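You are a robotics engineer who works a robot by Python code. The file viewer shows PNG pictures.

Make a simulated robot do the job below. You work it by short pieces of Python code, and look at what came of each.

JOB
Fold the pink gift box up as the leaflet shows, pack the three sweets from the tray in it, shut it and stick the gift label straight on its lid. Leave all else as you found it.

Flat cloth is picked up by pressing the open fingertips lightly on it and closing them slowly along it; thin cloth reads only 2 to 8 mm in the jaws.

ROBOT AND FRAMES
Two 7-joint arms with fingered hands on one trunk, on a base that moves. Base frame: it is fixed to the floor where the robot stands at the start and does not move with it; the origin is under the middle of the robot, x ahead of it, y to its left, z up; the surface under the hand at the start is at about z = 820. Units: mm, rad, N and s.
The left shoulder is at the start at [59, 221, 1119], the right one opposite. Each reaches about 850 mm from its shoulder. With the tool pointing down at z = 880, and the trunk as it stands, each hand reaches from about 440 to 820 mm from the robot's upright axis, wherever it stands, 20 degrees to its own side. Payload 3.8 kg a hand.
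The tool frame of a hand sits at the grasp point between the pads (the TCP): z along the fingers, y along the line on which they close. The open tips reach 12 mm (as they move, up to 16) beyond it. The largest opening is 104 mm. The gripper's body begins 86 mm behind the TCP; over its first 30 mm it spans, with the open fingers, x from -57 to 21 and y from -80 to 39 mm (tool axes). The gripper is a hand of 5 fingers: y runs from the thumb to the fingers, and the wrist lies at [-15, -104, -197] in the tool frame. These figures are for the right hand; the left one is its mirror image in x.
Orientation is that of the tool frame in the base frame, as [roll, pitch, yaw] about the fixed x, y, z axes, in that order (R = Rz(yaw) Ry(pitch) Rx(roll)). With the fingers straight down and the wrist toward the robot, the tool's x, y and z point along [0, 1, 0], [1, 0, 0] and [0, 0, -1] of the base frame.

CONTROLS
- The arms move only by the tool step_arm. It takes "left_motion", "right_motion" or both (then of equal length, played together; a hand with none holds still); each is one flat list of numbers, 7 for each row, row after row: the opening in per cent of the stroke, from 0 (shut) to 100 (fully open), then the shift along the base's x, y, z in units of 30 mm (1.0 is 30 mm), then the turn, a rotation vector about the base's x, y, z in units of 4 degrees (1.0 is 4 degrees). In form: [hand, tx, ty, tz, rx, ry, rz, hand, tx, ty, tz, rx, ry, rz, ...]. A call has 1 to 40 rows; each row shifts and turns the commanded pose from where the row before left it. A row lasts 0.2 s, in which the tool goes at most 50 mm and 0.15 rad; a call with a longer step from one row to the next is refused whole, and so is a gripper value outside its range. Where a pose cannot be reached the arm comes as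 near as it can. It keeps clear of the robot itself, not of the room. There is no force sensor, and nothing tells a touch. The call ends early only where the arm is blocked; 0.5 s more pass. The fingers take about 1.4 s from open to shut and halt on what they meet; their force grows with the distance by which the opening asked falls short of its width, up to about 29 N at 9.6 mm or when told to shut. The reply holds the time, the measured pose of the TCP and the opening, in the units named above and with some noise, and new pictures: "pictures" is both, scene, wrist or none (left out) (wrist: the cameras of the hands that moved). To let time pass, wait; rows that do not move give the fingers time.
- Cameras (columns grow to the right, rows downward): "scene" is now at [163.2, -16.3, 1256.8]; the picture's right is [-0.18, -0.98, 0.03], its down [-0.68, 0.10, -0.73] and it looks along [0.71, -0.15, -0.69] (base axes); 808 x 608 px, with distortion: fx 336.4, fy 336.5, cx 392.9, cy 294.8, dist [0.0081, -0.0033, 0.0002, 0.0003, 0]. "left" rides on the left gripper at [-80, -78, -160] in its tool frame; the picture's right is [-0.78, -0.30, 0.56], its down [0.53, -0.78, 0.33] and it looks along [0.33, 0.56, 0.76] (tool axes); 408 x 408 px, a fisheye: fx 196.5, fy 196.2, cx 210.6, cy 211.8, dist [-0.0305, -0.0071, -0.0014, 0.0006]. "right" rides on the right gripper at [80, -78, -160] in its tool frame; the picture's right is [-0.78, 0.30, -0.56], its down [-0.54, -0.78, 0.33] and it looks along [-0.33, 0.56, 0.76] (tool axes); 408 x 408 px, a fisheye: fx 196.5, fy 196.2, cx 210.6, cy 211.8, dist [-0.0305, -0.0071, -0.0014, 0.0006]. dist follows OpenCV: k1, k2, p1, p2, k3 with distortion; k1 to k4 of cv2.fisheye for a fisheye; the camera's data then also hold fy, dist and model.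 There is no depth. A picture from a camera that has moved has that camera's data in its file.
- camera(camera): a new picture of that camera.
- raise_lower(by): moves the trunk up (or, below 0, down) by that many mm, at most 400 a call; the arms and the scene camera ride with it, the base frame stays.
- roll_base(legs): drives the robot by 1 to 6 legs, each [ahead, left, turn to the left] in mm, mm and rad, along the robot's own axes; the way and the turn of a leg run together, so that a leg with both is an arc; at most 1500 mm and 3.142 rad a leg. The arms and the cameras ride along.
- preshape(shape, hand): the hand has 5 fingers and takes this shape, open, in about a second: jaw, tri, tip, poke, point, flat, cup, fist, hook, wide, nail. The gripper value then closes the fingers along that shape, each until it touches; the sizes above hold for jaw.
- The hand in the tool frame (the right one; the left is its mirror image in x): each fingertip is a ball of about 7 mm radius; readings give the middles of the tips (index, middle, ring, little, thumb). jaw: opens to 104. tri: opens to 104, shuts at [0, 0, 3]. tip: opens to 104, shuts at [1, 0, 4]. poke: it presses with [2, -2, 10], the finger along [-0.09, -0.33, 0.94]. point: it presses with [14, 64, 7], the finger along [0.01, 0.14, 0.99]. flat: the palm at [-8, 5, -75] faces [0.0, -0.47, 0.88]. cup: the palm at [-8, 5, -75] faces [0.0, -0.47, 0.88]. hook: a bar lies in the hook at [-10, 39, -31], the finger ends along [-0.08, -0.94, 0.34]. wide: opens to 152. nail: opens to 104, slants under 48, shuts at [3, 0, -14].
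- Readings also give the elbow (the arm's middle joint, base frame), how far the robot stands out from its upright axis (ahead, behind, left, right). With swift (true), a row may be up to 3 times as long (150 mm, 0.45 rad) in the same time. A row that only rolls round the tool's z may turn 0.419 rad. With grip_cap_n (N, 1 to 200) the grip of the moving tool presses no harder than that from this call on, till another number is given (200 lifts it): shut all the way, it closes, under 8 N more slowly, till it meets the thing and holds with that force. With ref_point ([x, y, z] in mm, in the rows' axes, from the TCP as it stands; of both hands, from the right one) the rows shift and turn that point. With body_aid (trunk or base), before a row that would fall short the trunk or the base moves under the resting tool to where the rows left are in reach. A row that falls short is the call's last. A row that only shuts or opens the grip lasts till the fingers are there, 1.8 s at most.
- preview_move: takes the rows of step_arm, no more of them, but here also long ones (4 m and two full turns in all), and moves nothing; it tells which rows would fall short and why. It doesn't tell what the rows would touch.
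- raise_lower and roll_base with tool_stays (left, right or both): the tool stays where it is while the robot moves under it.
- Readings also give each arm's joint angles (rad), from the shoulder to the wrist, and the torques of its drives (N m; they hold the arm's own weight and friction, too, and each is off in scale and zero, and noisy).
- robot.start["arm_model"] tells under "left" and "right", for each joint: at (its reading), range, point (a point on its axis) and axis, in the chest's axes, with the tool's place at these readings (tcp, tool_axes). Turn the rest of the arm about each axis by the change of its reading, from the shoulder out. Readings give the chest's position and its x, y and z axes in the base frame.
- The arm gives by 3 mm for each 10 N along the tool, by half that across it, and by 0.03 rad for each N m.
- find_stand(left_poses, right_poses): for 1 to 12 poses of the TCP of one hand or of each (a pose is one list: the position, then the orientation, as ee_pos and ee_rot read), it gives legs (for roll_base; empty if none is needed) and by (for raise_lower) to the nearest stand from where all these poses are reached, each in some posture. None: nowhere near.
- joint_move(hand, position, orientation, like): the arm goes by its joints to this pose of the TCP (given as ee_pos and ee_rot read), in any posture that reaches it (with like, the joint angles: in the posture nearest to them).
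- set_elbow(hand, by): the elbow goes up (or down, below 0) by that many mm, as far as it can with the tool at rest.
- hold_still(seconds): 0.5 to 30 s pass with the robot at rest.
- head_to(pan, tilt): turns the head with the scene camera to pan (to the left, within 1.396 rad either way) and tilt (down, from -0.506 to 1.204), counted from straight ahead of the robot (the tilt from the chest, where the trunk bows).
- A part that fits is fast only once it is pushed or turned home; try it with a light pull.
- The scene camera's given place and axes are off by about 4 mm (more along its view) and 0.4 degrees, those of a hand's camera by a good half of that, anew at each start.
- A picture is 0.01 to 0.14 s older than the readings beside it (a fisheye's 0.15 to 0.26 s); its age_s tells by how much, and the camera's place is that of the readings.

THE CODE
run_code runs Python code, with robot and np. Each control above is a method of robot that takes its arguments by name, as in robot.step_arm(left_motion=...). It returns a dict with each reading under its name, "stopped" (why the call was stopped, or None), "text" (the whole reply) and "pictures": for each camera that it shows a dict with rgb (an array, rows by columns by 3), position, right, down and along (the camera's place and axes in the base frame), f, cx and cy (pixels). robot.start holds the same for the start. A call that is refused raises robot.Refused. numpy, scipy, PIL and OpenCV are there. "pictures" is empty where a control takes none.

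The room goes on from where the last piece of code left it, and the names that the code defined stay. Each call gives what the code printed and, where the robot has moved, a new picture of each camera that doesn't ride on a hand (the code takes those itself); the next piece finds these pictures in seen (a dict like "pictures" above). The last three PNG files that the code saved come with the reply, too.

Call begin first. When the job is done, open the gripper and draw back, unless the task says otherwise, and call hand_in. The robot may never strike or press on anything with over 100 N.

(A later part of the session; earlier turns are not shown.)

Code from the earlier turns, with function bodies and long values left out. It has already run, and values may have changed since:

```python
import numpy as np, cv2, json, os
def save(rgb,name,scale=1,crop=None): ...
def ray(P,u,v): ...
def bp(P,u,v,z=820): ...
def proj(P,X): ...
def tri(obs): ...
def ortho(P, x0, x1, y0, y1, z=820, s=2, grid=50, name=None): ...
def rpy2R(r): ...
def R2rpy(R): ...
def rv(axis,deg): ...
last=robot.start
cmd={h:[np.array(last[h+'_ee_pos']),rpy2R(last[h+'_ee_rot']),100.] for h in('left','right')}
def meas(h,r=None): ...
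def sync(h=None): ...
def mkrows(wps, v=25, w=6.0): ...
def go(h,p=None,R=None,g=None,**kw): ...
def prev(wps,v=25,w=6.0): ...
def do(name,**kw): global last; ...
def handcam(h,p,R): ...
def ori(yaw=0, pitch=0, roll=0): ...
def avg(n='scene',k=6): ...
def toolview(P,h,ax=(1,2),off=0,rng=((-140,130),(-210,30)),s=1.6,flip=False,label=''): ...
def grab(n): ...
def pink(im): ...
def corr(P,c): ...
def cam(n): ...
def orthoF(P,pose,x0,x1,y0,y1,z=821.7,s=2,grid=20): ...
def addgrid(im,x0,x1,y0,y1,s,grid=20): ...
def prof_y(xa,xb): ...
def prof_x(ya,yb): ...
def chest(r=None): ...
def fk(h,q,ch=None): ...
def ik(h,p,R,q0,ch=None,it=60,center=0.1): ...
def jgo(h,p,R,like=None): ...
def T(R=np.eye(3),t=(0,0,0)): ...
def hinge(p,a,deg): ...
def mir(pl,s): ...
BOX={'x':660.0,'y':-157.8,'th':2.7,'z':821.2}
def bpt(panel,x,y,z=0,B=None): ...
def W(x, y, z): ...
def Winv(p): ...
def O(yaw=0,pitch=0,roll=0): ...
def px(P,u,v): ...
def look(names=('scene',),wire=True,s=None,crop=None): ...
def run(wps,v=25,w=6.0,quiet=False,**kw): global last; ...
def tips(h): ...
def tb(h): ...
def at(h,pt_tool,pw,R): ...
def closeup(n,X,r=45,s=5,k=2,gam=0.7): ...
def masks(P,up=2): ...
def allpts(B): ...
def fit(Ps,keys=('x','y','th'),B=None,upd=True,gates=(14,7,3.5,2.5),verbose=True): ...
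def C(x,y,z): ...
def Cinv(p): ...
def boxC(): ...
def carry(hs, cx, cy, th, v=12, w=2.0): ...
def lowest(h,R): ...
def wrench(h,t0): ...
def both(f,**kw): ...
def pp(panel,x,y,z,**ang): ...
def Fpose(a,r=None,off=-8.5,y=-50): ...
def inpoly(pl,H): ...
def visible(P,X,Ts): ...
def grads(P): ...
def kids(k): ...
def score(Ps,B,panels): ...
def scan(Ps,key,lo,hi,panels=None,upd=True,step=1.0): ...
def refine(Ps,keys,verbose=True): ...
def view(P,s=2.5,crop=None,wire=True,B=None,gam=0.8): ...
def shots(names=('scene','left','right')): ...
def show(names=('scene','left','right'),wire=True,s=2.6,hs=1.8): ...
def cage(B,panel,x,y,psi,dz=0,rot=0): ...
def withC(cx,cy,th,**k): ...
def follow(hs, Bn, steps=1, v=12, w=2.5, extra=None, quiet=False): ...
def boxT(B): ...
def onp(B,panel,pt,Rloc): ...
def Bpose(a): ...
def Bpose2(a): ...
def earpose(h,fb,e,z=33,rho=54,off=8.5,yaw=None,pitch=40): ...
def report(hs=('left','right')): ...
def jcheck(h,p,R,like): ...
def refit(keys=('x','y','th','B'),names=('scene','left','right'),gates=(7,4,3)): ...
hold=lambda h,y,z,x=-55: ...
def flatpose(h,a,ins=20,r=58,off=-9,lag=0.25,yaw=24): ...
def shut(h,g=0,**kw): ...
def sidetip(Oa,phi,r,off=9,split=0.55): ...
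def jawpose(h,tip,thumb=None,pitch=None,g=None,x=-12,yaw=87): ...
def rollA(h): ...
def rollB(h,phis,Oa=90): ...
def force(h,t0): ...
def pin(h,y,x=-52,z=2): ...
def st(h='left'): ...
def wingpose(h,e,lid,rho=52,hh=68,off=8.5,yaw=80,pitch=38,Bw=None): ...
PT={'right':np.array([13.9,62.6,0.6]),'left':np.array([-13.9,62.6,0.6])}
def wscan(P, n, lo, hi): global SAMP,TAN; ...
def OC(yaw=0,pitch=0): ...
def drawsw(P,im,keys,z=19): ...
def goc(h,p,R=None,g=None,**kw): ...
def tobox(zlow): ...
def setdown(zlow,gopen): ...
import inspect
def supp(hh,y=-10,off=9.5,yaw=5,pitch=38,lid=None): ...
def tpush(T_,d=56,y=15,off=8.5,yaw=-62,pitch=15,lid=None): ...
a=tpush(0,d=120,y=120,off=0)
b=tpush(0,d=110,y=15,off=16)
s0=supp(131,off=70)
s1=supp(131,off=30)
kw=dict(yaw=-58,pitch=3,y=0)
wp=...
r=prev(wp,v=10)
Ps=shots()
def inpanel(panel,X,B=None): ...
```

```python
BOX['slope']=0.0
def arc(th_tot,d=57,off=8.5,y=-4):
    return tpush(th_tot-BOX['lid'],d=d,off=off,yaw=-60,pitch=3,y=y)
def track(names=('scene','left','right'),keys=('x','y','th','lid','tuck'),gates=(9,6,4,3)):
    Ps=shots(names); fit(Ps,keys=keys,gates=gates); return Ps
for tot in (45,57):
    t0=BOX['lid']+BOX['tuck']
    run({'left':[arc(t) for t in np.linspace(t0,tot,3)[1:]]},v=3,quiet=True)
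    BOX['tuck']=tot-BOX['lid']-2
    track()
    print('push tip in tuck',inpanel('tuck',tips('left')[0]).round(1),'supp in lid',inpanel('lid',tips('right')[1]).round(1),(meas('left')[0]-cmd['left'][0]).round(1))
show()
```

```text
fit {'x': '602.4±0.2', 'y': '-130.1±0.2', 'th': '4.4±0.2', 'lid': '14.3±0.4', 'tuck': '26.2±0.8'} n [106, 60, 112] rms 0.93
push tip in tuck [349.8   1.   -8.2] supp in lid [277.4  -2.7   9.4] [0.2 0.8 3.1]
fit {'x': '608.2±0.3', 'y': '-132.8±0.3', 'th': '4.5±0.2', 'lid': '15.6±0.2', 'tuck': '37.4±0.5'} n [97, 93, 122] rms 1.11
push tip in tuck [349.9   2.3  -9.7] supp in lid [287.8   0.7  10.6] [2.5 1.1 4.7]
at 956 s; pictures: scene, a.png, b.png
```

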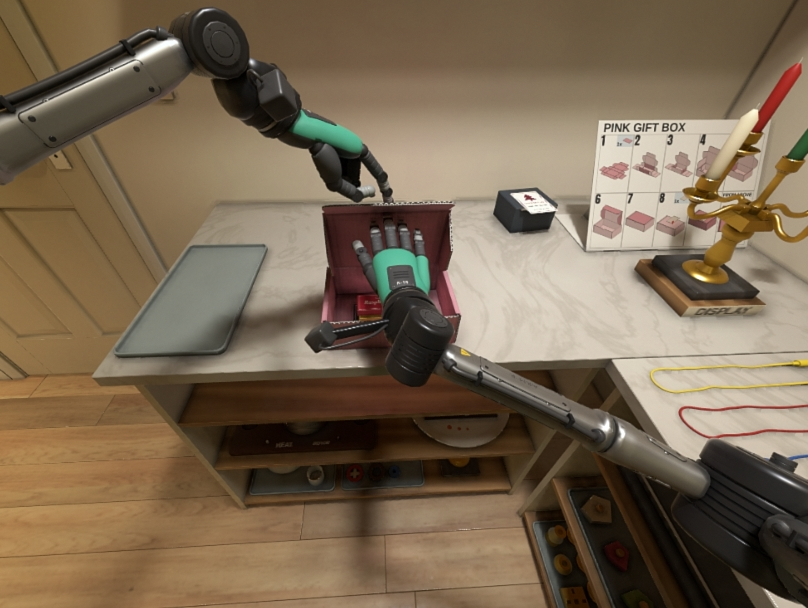

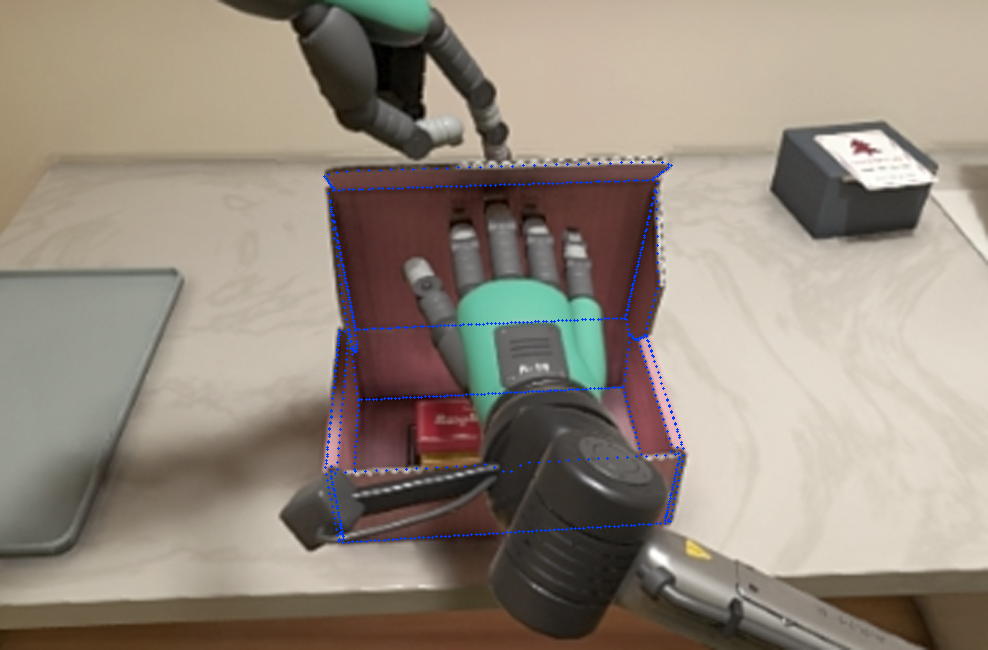

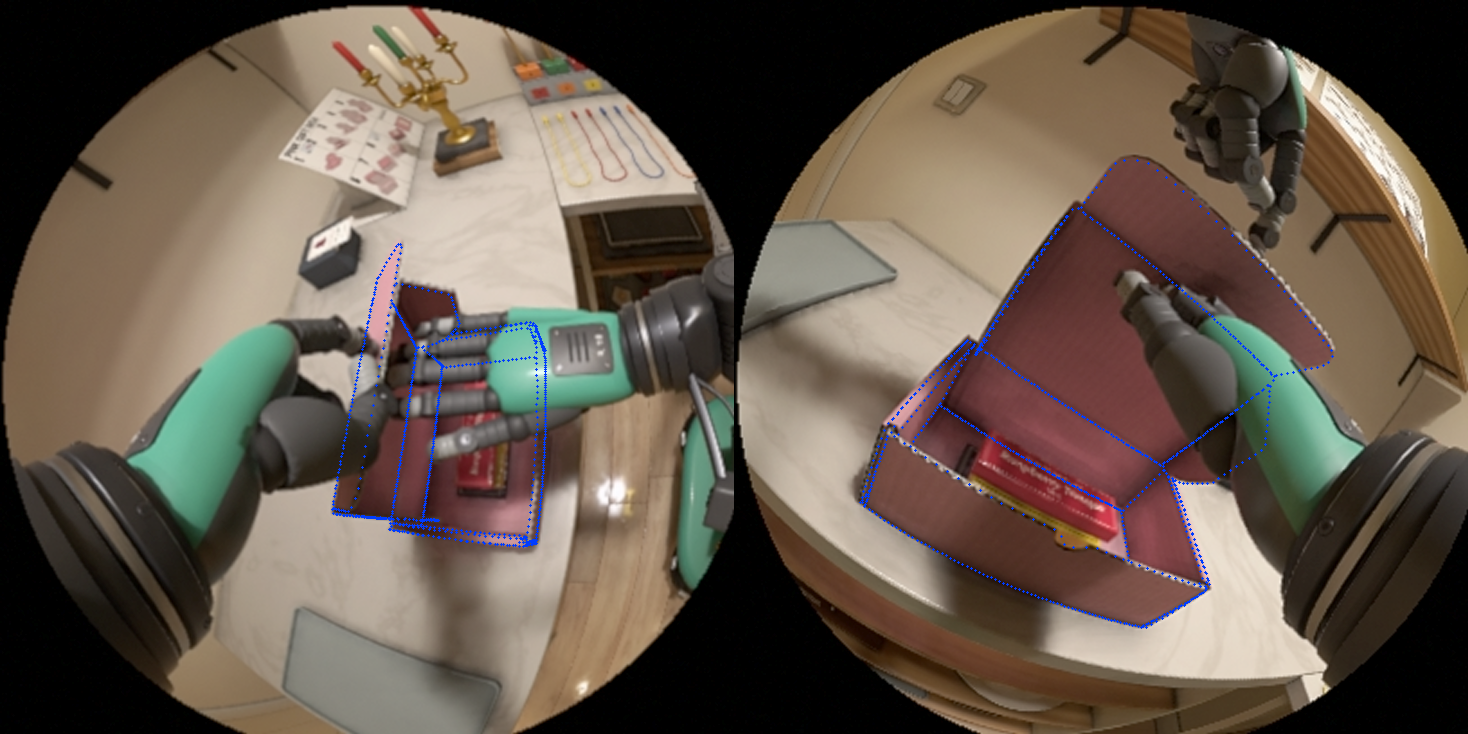

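```python
print(last['right_fingertips'],(meas('right')[0]-cmd['right'][0]).round(1))
Tl=boxT(BOX)['lid']; down=-Tl[:3,0]
run({'right':[(cmd['right'][0]+down*6,None,None)],'left':[arc(60)]},v=2,quiet=True)
track()
print('push tip in tuck',inpanel('tuck',tips('left')[0]).round(1),'supp in lid',inpanel('lid',tips('right')[1]).round(1),(meas('left')[0]-cmd['left'][0]).round(1))
for tot in (70,):
    t0=BOX['lid']+BOX['tuck']
    run({'left':[arc(t,d=56) for t in np.linspace(t0,tot,3)[1:]]},v=3,quiet=True)
    BOX['tuck']=tot-BOX['lid']-3
    track()
    print('push tip in tuck',inpanel('tuck',tips('left')[0]).round(1),'supp in lid',inpanel('lid',tips('right')[1]).round(1),(meas('left')[0]-cmd['left'][0]).round(1))
print(last['right_fingertips'],(meas('right')[0]-cmd['right'][0]).round(1))
show()
```

```text
[[11.9, 96.1, -23.7], [-11.0, 107.8, -22.4], [-32.4, 96.4, -24.1], [-55.7, 76.4, -35.8], [40.1, 55.9, -47.2]] [-1.8 -0.4 -0. ]
fit {'x': '608.9±0.3', 'y': '-131.9±0.3', 'th': '4.2±0.2', 'lid': '14.8±0.2', 'tuck': '43.7±0.5'} n [94, 90, 122] rms 1.03
push tip in tuck [352.5  -3.2  -9. ] supp in lid [282.    1.3  13.1] [0.5 0.4 5.1]
fit {'x': '608.6±0.3', 'y': '-132.3±0.3', 'th': '4.5±0.2', 'lid': '16.2±0.2', 'tuck': '46.8±0.4'} n [63, 87, 125] rms 0.94
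push tip in tuck [347.9  -2.1  -8.6] supp in lid [280.6   1.1  10.7] [-2.7  0.7  6. ]
[[11.9, 96.1, -23.7], [-10.7, 106.3, -20.2], [-32.4, 96.4, -24.1], [-55.7, 76.4, -35.8], [40.1, 55.9, -47.2]] [-2.2 -0.1  0.8]
at 958 s; pictures: scene, a.png, b.png
```

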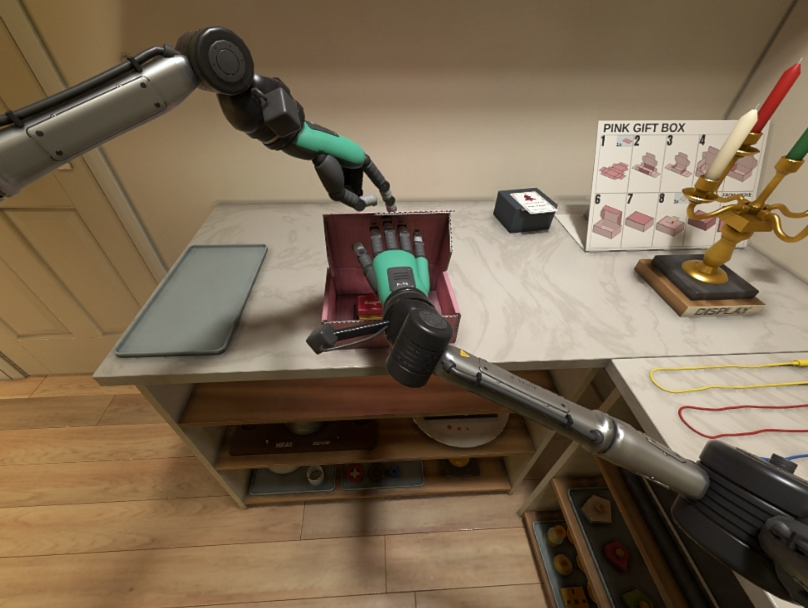

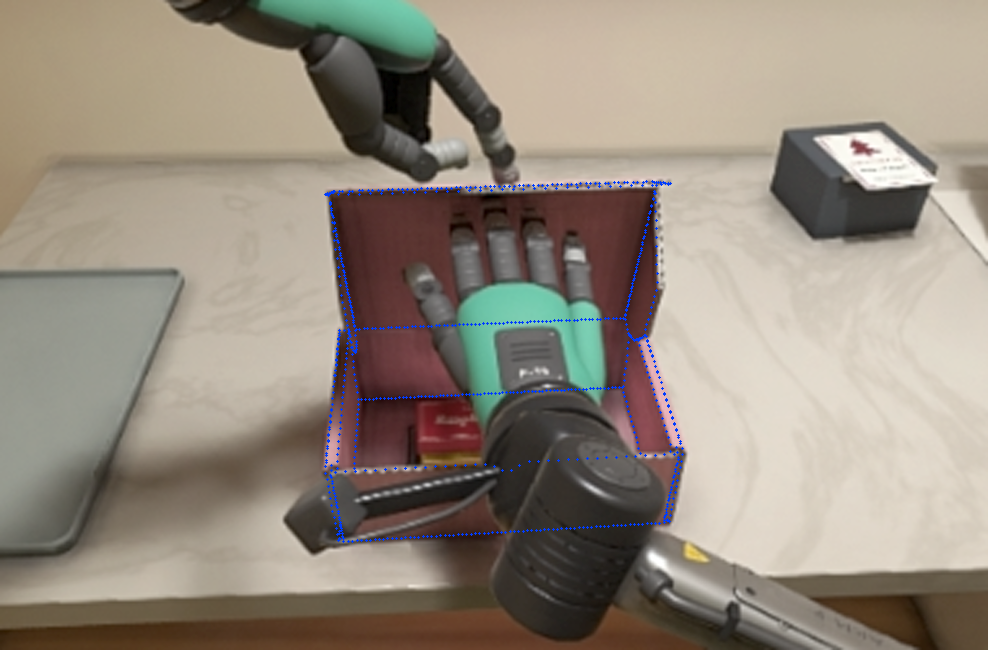

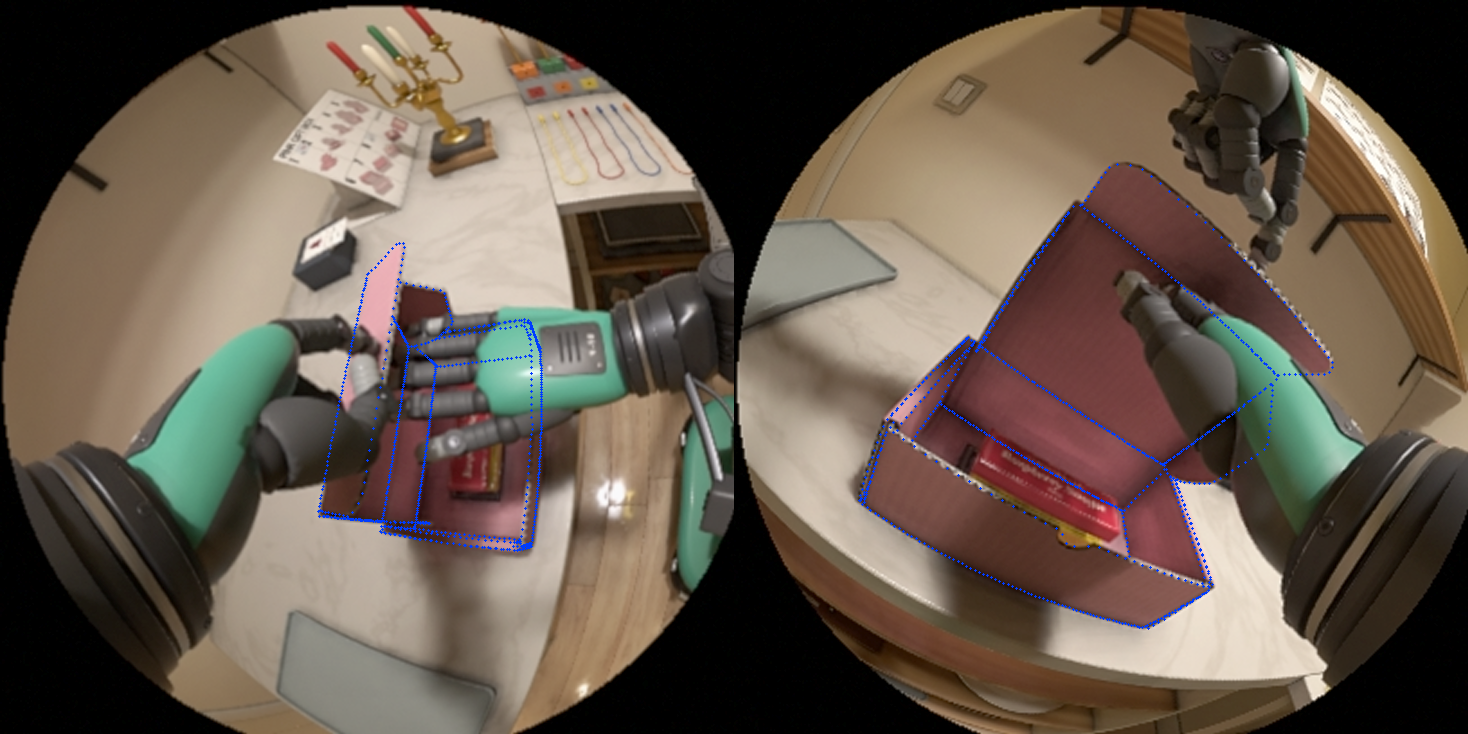

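```python
def info():
    print('  push',inpanel('tuck',tips('left')[0]).round(1),'supp',inpanel('lid',tips('right')[1]).round(1),'dpL',(meas('left')[0]-cmd['left'][0]).round(1))
for tot,dn in ((80,5),(91,9),(102,10)):
    down=-boxT(BOX)['lid'][:3,0]
    run({'right':[(cmd['right'][0]+down*dn,None,None)],'left':[arc(tot,d=56)]},v=2.5,quiet=True)
    BOX['tuck']=tot-BOX['lid']-6
    track(); info()
show()
```

```text
fit {'x': '608.0±0.2', 'y': '-132.6±0.2', 'th': '4.3±0.1', 'lid': '15.1±0.1', 'tuck': '59.6±0.4'} n [109, 87, 133] rms 0.95
  push [349.5  -2.   -6.3] supp [276.6   0.9  10.2] dpL [-1.3  0.5  4.8]
fit {'x': '607.5±0.3', 'y': '-132.3±0.2', 'th': '4.5±0.2', 'lid': '15.9±0.2', 'tuck': '71.3±0.5'} n [111, 80, 145] rms 1.01
  push [346.5  -3.5  -9.8] supp [266.2   3.1   9.9] dpL [-1.4 -0.6  5.1]
fit {'x': '606.9±0.2', 'y': '-132.5±0.3', 'th': '4.2±0.2', 'lid': '14.3±0.2', 'tuck': '82.0±1.4'} n [112, 75, 94] rms 0.95
  push [351.   -3.4  -6.6] supp [260.8  -0.5  10.1] dpL [-2.4  0.3  3.5]
at 963 s; pictures: scene, a.png, b.png
```

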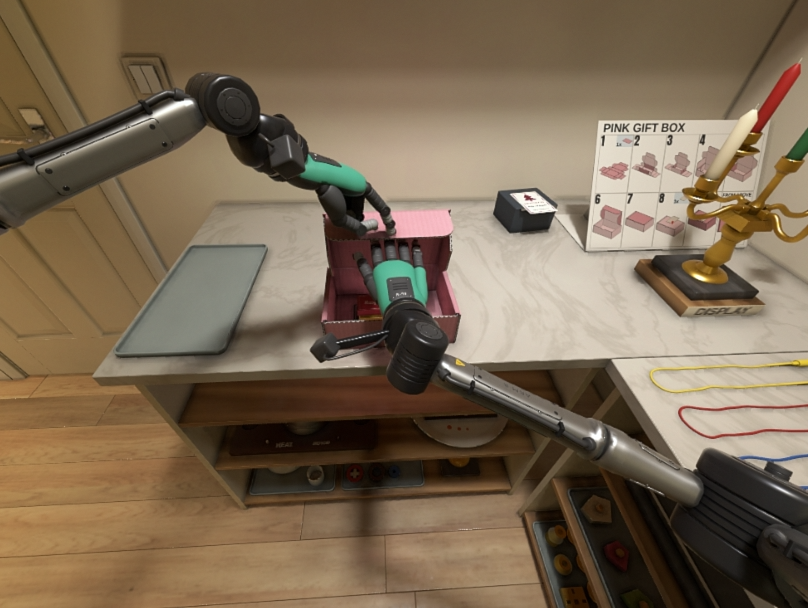

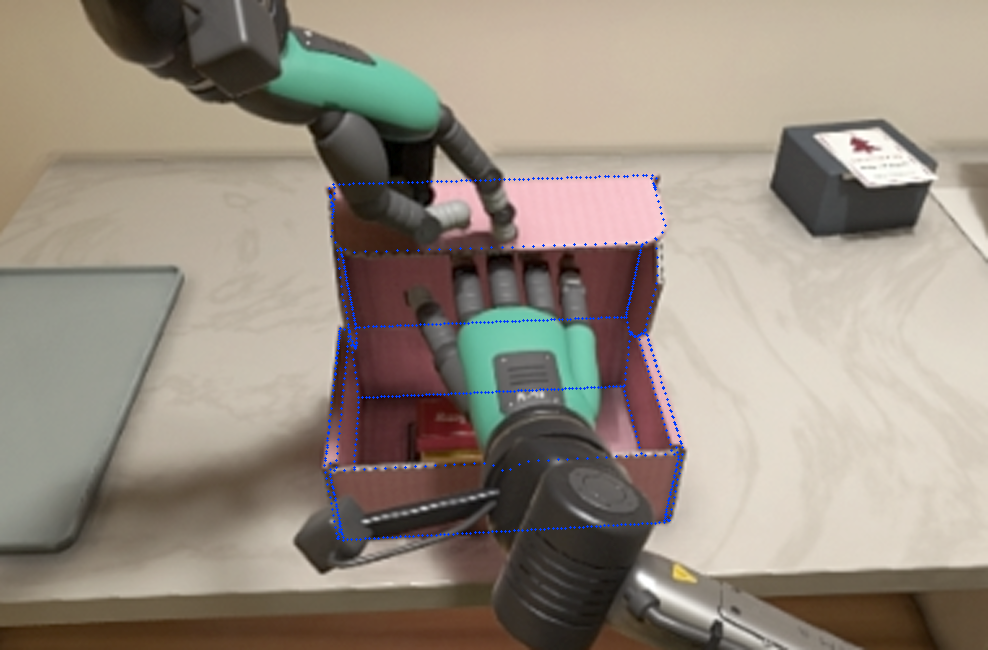

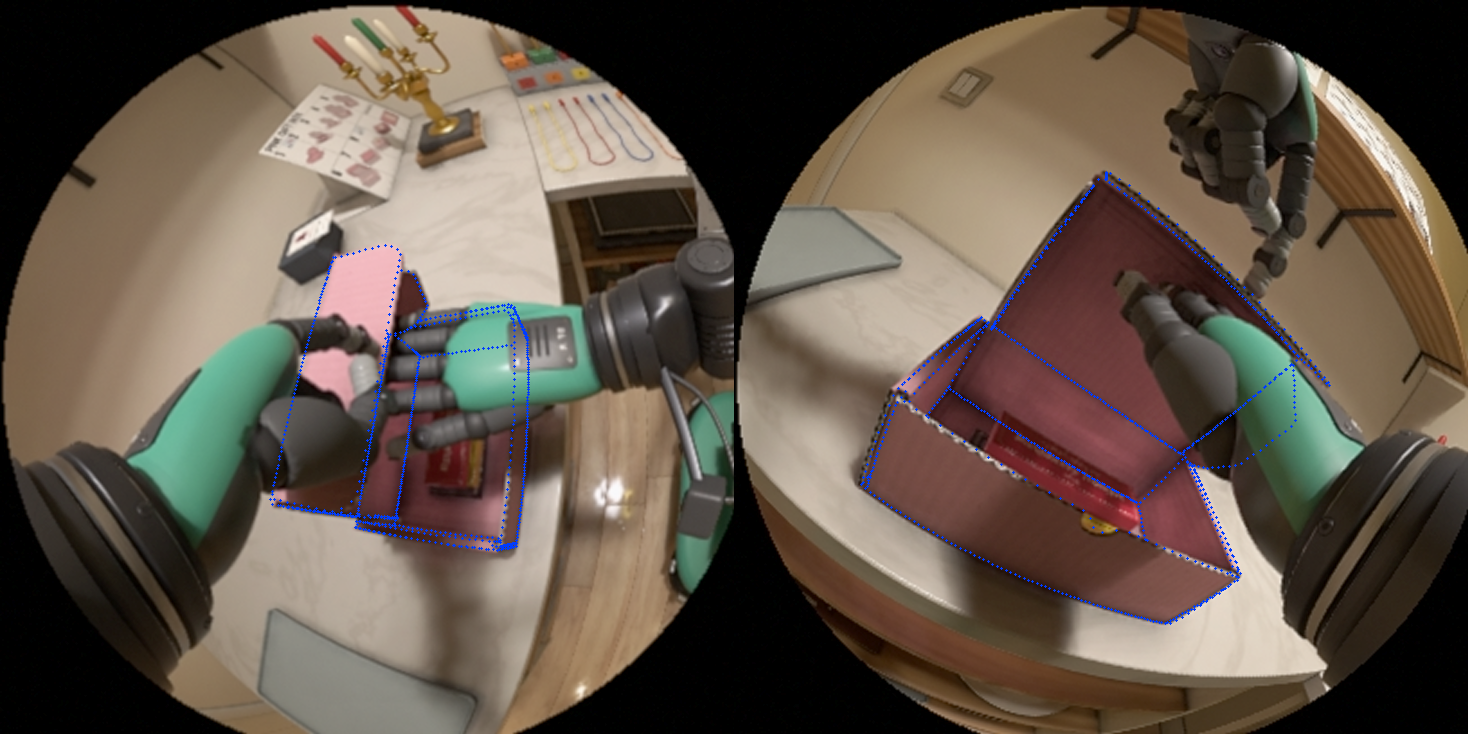

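```python
for tot,dn in ((112,11),(121,11)):
    down=-boxT(BOX)['lid'][:3,0]
    run({'right':[(cmd['right'][0]+down*dn,None,None)],'left':[arc(tot,d=53)]},v=2.5,quiet=True)
    BOX['tuck']=tot-BOX['lid']-6
    track(); info()
show()
```

```text
fit {'x': '607.8±0.3', 'y': '-132.5±0.2', 'th': '4.0±0.2', 'lid': '12.9±0.2', 'tuck': '90.7±0.7'} n [108, 75, 168] rms 1.08
  push [350.1  -2.8  -5.3] supp [243.8  -1.   14.5] dpL [-2.1  0.1  4.2]
fit {'x': '607.6±0.2', 'y': '-133.1±0.2', 'th': '4.0±0.1', 'lid': '10.7±0.2', 'tuck': '102.9±1.0'} n [127, 93, 151] rms 1.13
  push [350.3  -1.5  -6. ] supp [232.6   0.7  17.4] dpL [-1.7  0.7  3.1]
at 966 s; pictures: scene, a.png, b.png
```

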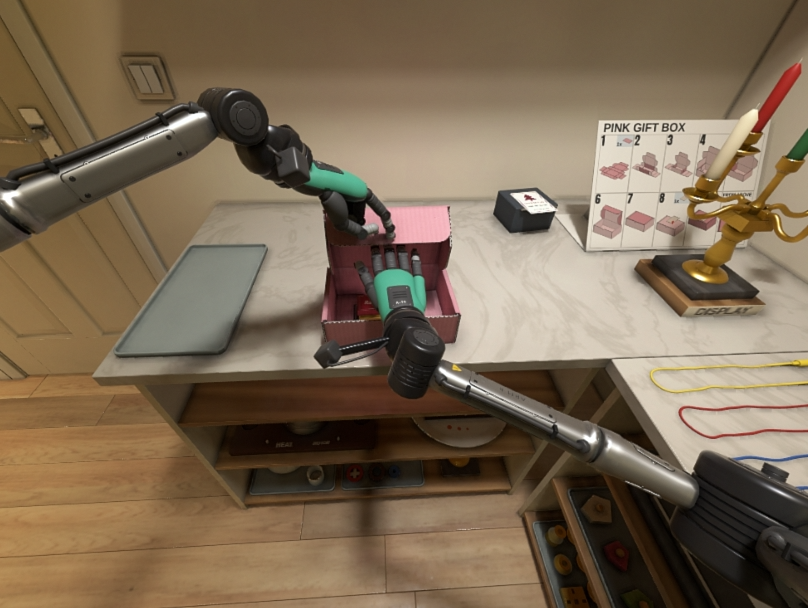

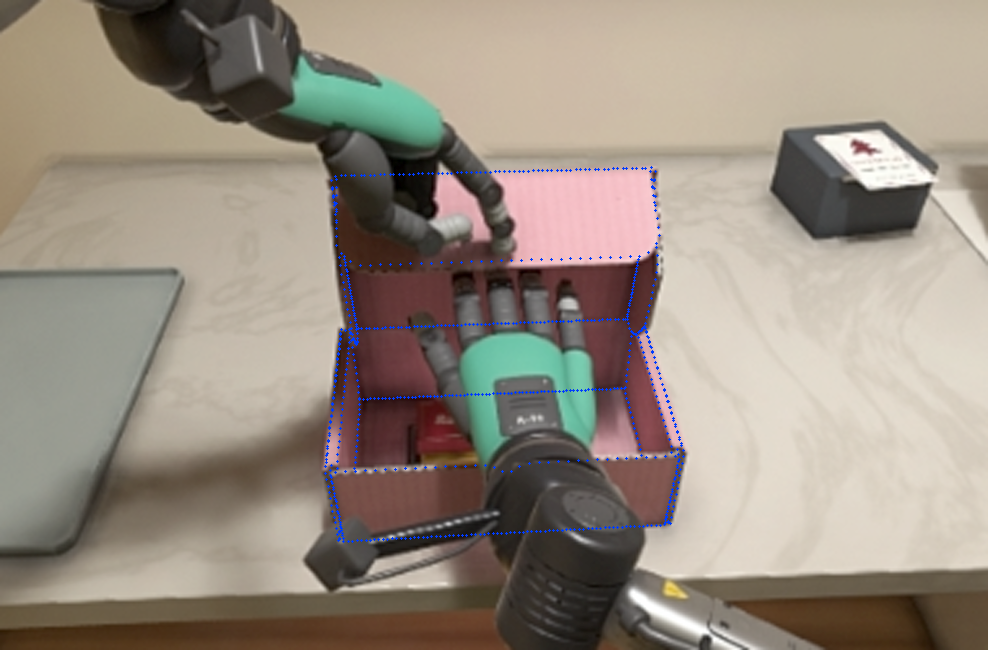

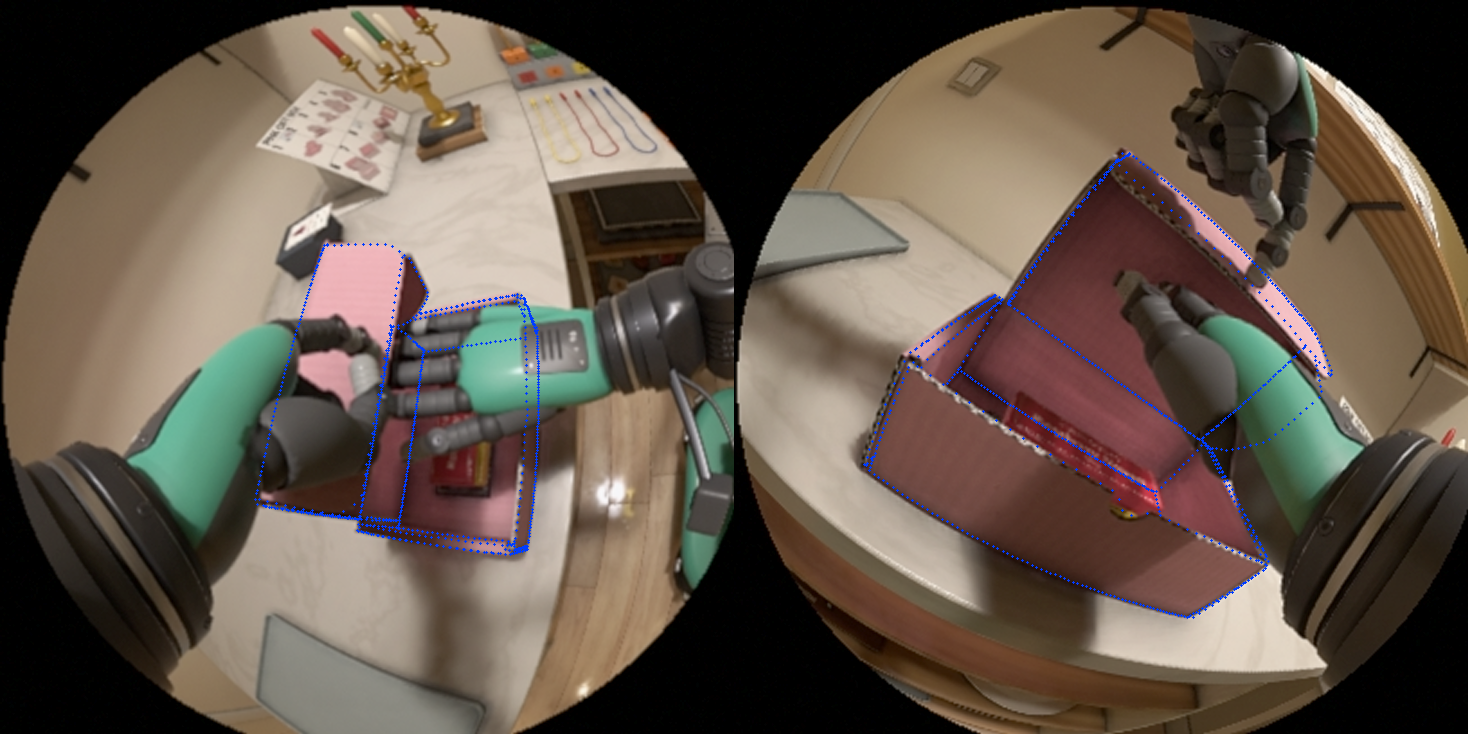

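```python
run({'left':[arc(105,d=55),arc(90,d=55),arc(72,d=55,off=10),arc(60,d=55,off=25)]},v=5,quiet=True)
run({'left':[(cmd['left'][0]+[0,90,30],None,None)],'right':[(cmd['right'][0]+[-70,-5,5],None,None)]},v=15)
Ps=shots(); scan(Ps,'lid',-10,20,panels=['lid']); scan(Ps,'tuck',40,100); fit(Ps,keys=('x','y','th','lid','tuck')); print(boxC())
show()
```

```text
L dp [-2.6  1.6  1.9] dr 0.2 w 0.0 q [ 1.7  0.7 -1.2  1.3  1.7 -1.3 -0.4] elb [ 268  259 1178]
R dp [ 1.3 -1.2  0.9] dr 0.2 w 0.0 q [ 0.7  0.6 -1.1  2.1 -0.5 -1.3  1.2] elb [ 197 -476  942]
lid [(5.0, 80.5), (15.0, 49.8), (-2.0, 32.7)]
tuck [(73.0, 169.7), (60.0, 105.1), (91.0, 87.9)]
fit {'x': '607.5±0.3', 'y': '-132.0±0.2', 'th': '4.3±0.1', 'lid': '5.0±0.1', 'tuck': '72.9±0.5'} n [198, 168, 145] rms 0.82
(array([116.8,  28.2]), 1.6)
at 972 s; pictures: scene, a.png, b.png
```

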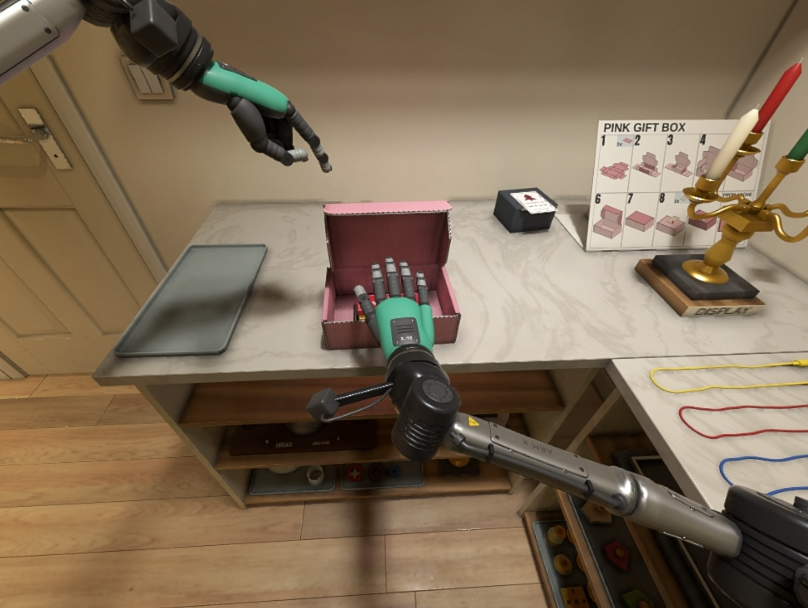

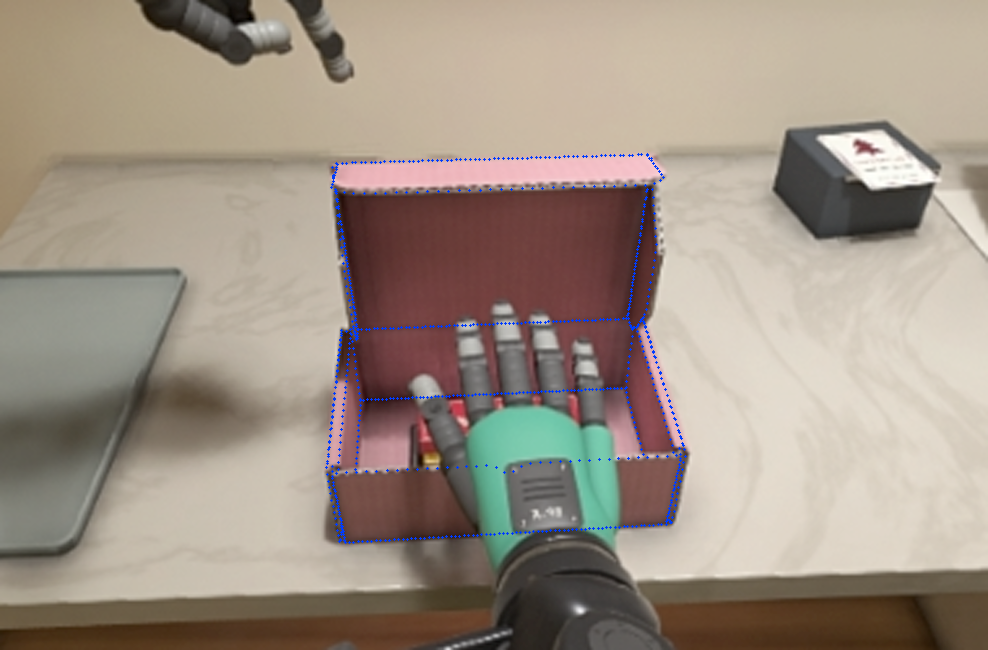

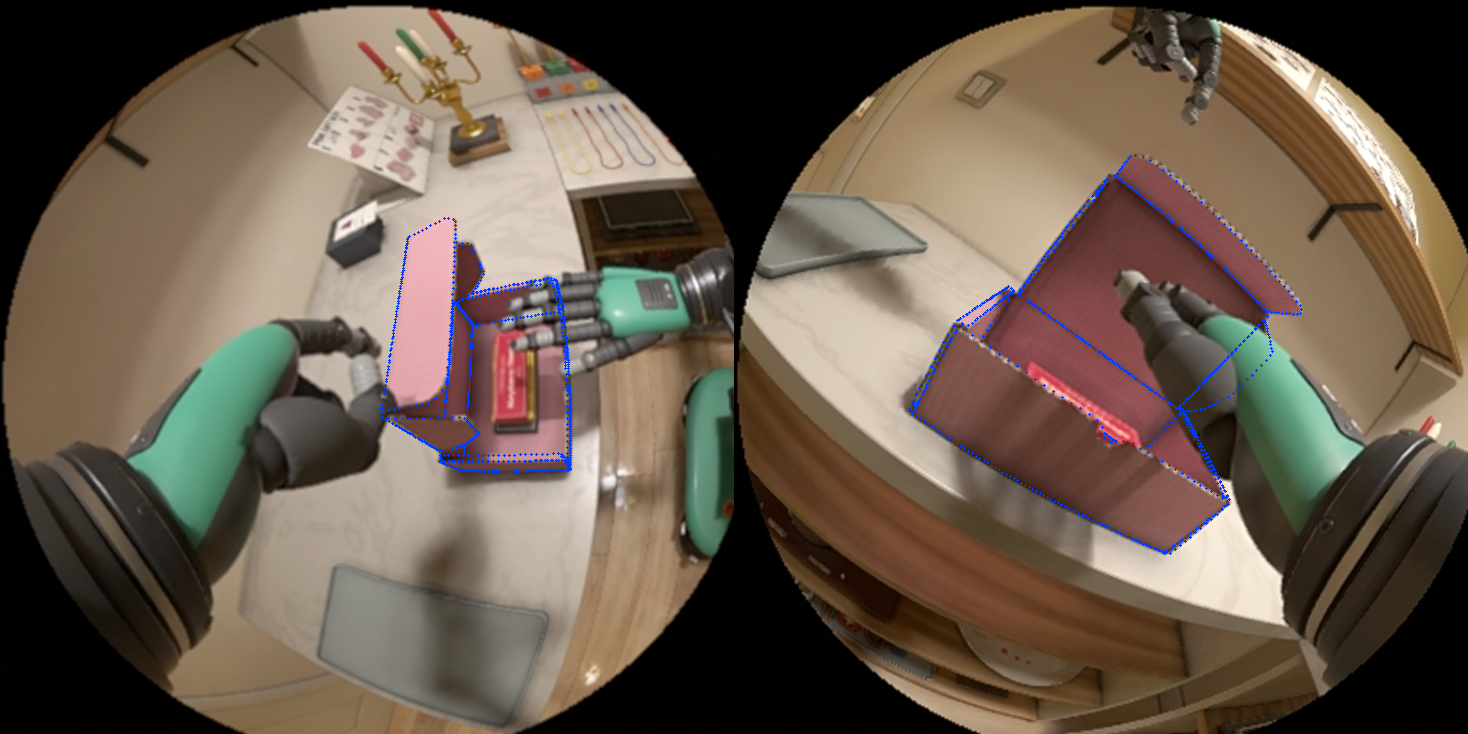

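```python
print(tb('right'))
wp={'right':[(cmd['right'][0]+[-35,-10,30],None,None),(W(-150,-25,220),O(0,25),None),(W(-70,-10,290),O(0,10),None)],'left':[(W(0,230,280),O(-65,8),None),None,None]}
r=prev(wp,v=20)
if 'every row is in reach' in r['text']:
    run(wp,v=20,w=5)
    do('preshape',shape='jaw',hand='right'); cmd['right'][2]=100
    r=do('roll_base',legs=[[55,0,0]]); sync()
    print(last['right_fingertips']); print(tb('right'))
    track(); show()
```

```text
[[-39.8  22.1 155.9]
 [-28.8  -1.2 159.4]
 [-38.2 -22.1 156.5]
 [-60.3 -46.3 153.5]
 [-86.9  48.6 149.6]]
every row is in reach
left fingertips at the last pose, as now bent (base frame): [[607.0, 37.0, 1110.0], [590.0, 117.0, 1158.0], [601.0, 127.0, 1162.0], [611.0, 133.0, 1166.0], [587.0, 67.0, 1132.0]]
right fingertips at the last pose, as now bent (base frame): [[627.0, -130.0, 1152.0], [640.0, -152.0, 1150.0], [632.0, -174.0, 1152.0], [611.0, -198.0, 1161.0], [583.0, -105.0, 1168.0]]
R dp [-0.2 -0.7  2.8] dr 0.3 w 0.0 q [ 1.2  0.2 -0.7  1.9  0.4 -1.9  0.7] elb [ 319 -386 1054]
L dp [-0.9  0.7  1. ] dr 0.2 w 0.0 q [ 1.7  0.8 -1.1  1.2  1.9 -1.3 -0.7] elb [ 239  292 1164]
[[5.8, 58.0, 3.4], [-11.5, 58.7, 4.1], [-27.3, 59.9, 0.3], [-43.0, 56.4, -17.8], [0.2, -58.7, 2.0]]
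[[ 42.2  -5.3 298.6]
 [ 43.  -22.6 298. ]
 [ 43.5 -38.4 302. ]
 [ 36.9 -54.1 319.2]
 [-72.9 -11.1 279.4]]
fit {'x': '608.0±0.3', 'y': '-131.9±0.2', 'th': '4.2±0.1', 'lid': '6.1±0.1', 'tuck': '66.7±1.5'} n [197, 146, 212] rms 1.17
at 978 s; pictures: scene, a.png, b.png
```

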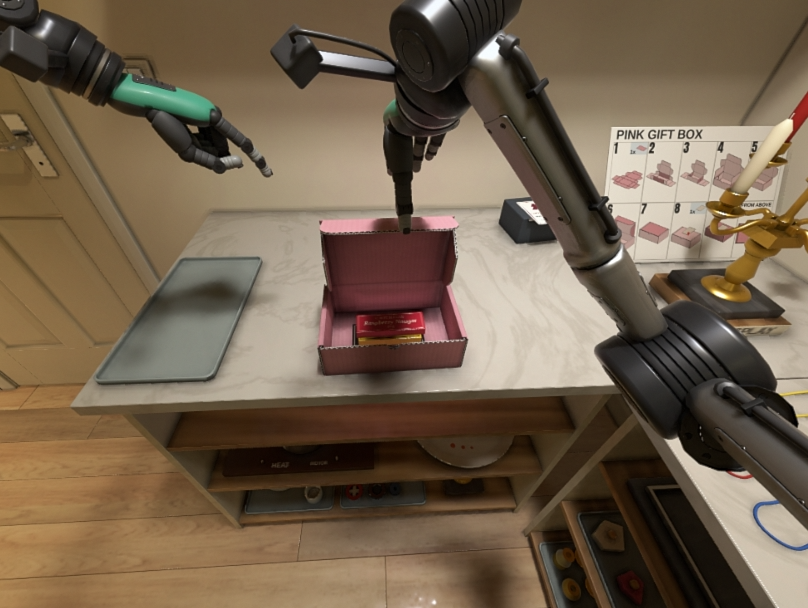

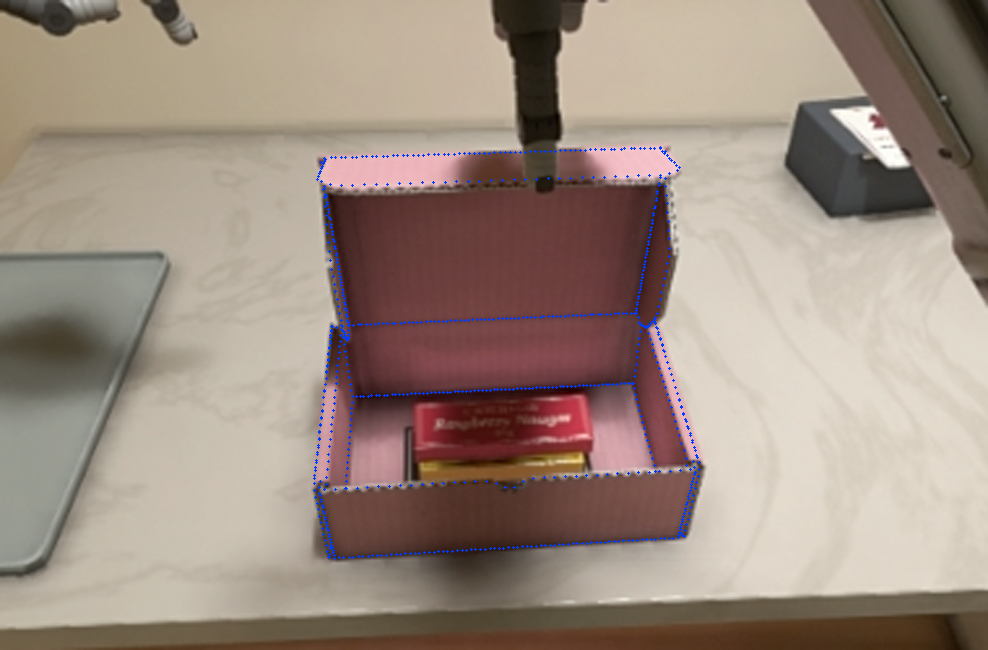

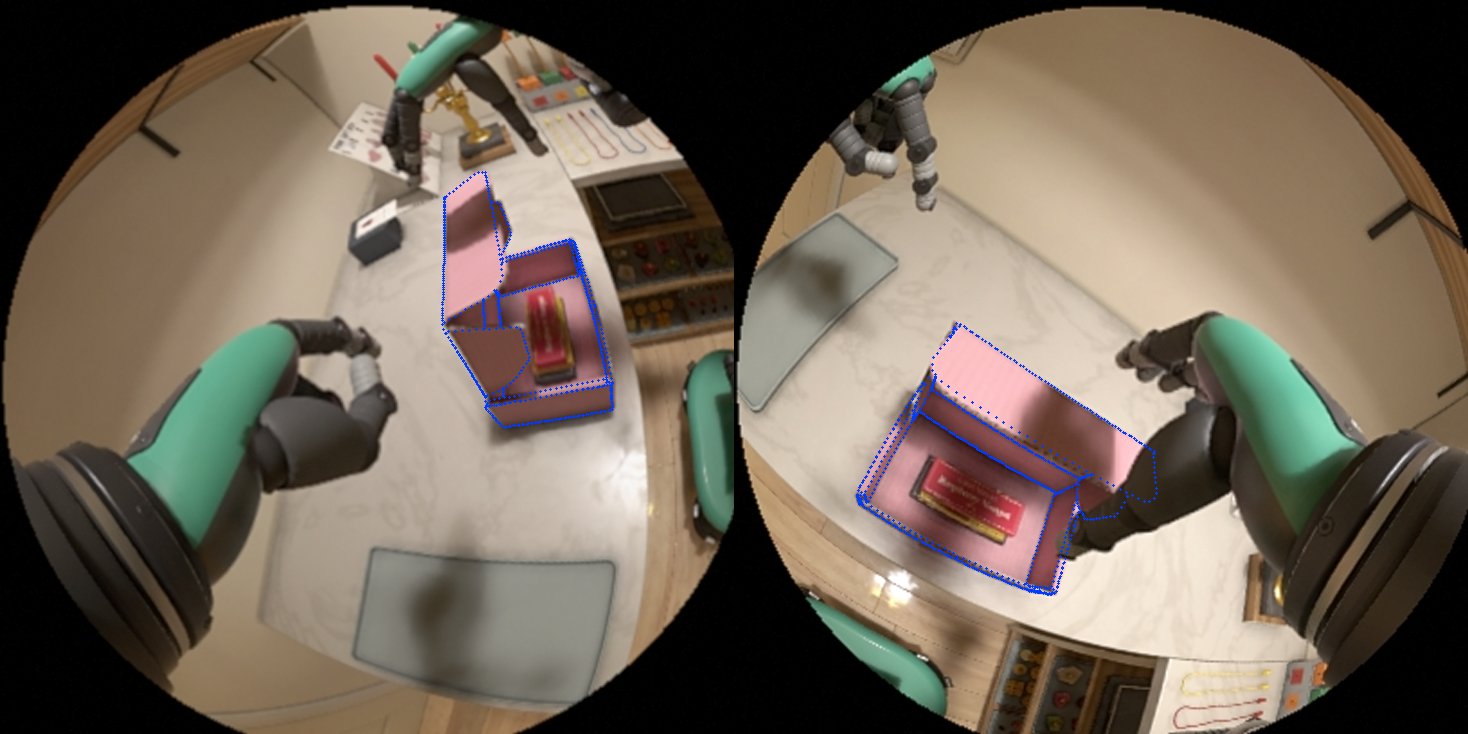

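```python
BOX['tuck']=73; BOX['lid']=5.3
def FP(g): return np.array([-2.8,6.8+0.52*g,3.7])
def lidpress(L,hh=112,pitch=0,g=100,off=8.3,y=-3,yaw=0):
    p=pp('lid',146+hh,y,-off,lid=L); R=O(yaw,pitch)
    return (at('right',FP(g),p,R),R,g)
wp={'right':[lidpress(5,hh=200,pitch=8,off=18),lidpress(5,hh=112,pitch=0,off=17)]}
r=prev(wp,v=15)
if 'every row is in reach' in r['text']:
    run(wp,v=12,w=3)
    print([inpanel('lid',t).round(1) for t in tips('right')[:3]])
    run({'right':[lidpress(L,hh=112-(L-5)*0.08,pitch=0) for L in (5,12,19,26)]},v=4)
    BOX['lid']=25; track(keys=('x','y','th','lid'))
    print([inpanel('lid',t).round(1) for t in tips('right')[:3]])
    show()
```

```text
every row is in reach
right fingertips at the last pose, as now bent (base frame): [[685.0, -122.0, 1008.0], [688.0, -138.0, 1007.0], [689.0, -154.0, 1011.0], [687.0, -171.0, 1029.0], [569.0, -136.0, 1009.0]]
R dp [ 0.2  0.1 -0.9] dr 0.2 w 103.2 q [ 1.2  0.2 -0.8  1.6  0.5 -1.8  0.8] elb [ 365 -383 1029]
[array([257.2,   5.8, -16.9]), array([256.5, -11.5, -17.6]), array([260.1, -27.3, -19.2])]
R dp [ 0.3 -0.1 -1.1] dr 0.2 w 101.4 q [ 1.1  0.3 -0.8  1.8  0.4 -1.8  0.8] elb [ 351 -396 1011]
fit {'x': '587.8±0.2', 'y': '-134.0±0.2', 'th': '6.7±0.1', 'lid': '17.3±0.1'} n [188, 84, 144] rms 1.08
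[array([249.9,   5.8, -10.4]), array([248.7, -13.3,  -9.9]), array([252.2, -29.1, -11.6])]
at 984 s; pictures: scene, a.png, b.png
```

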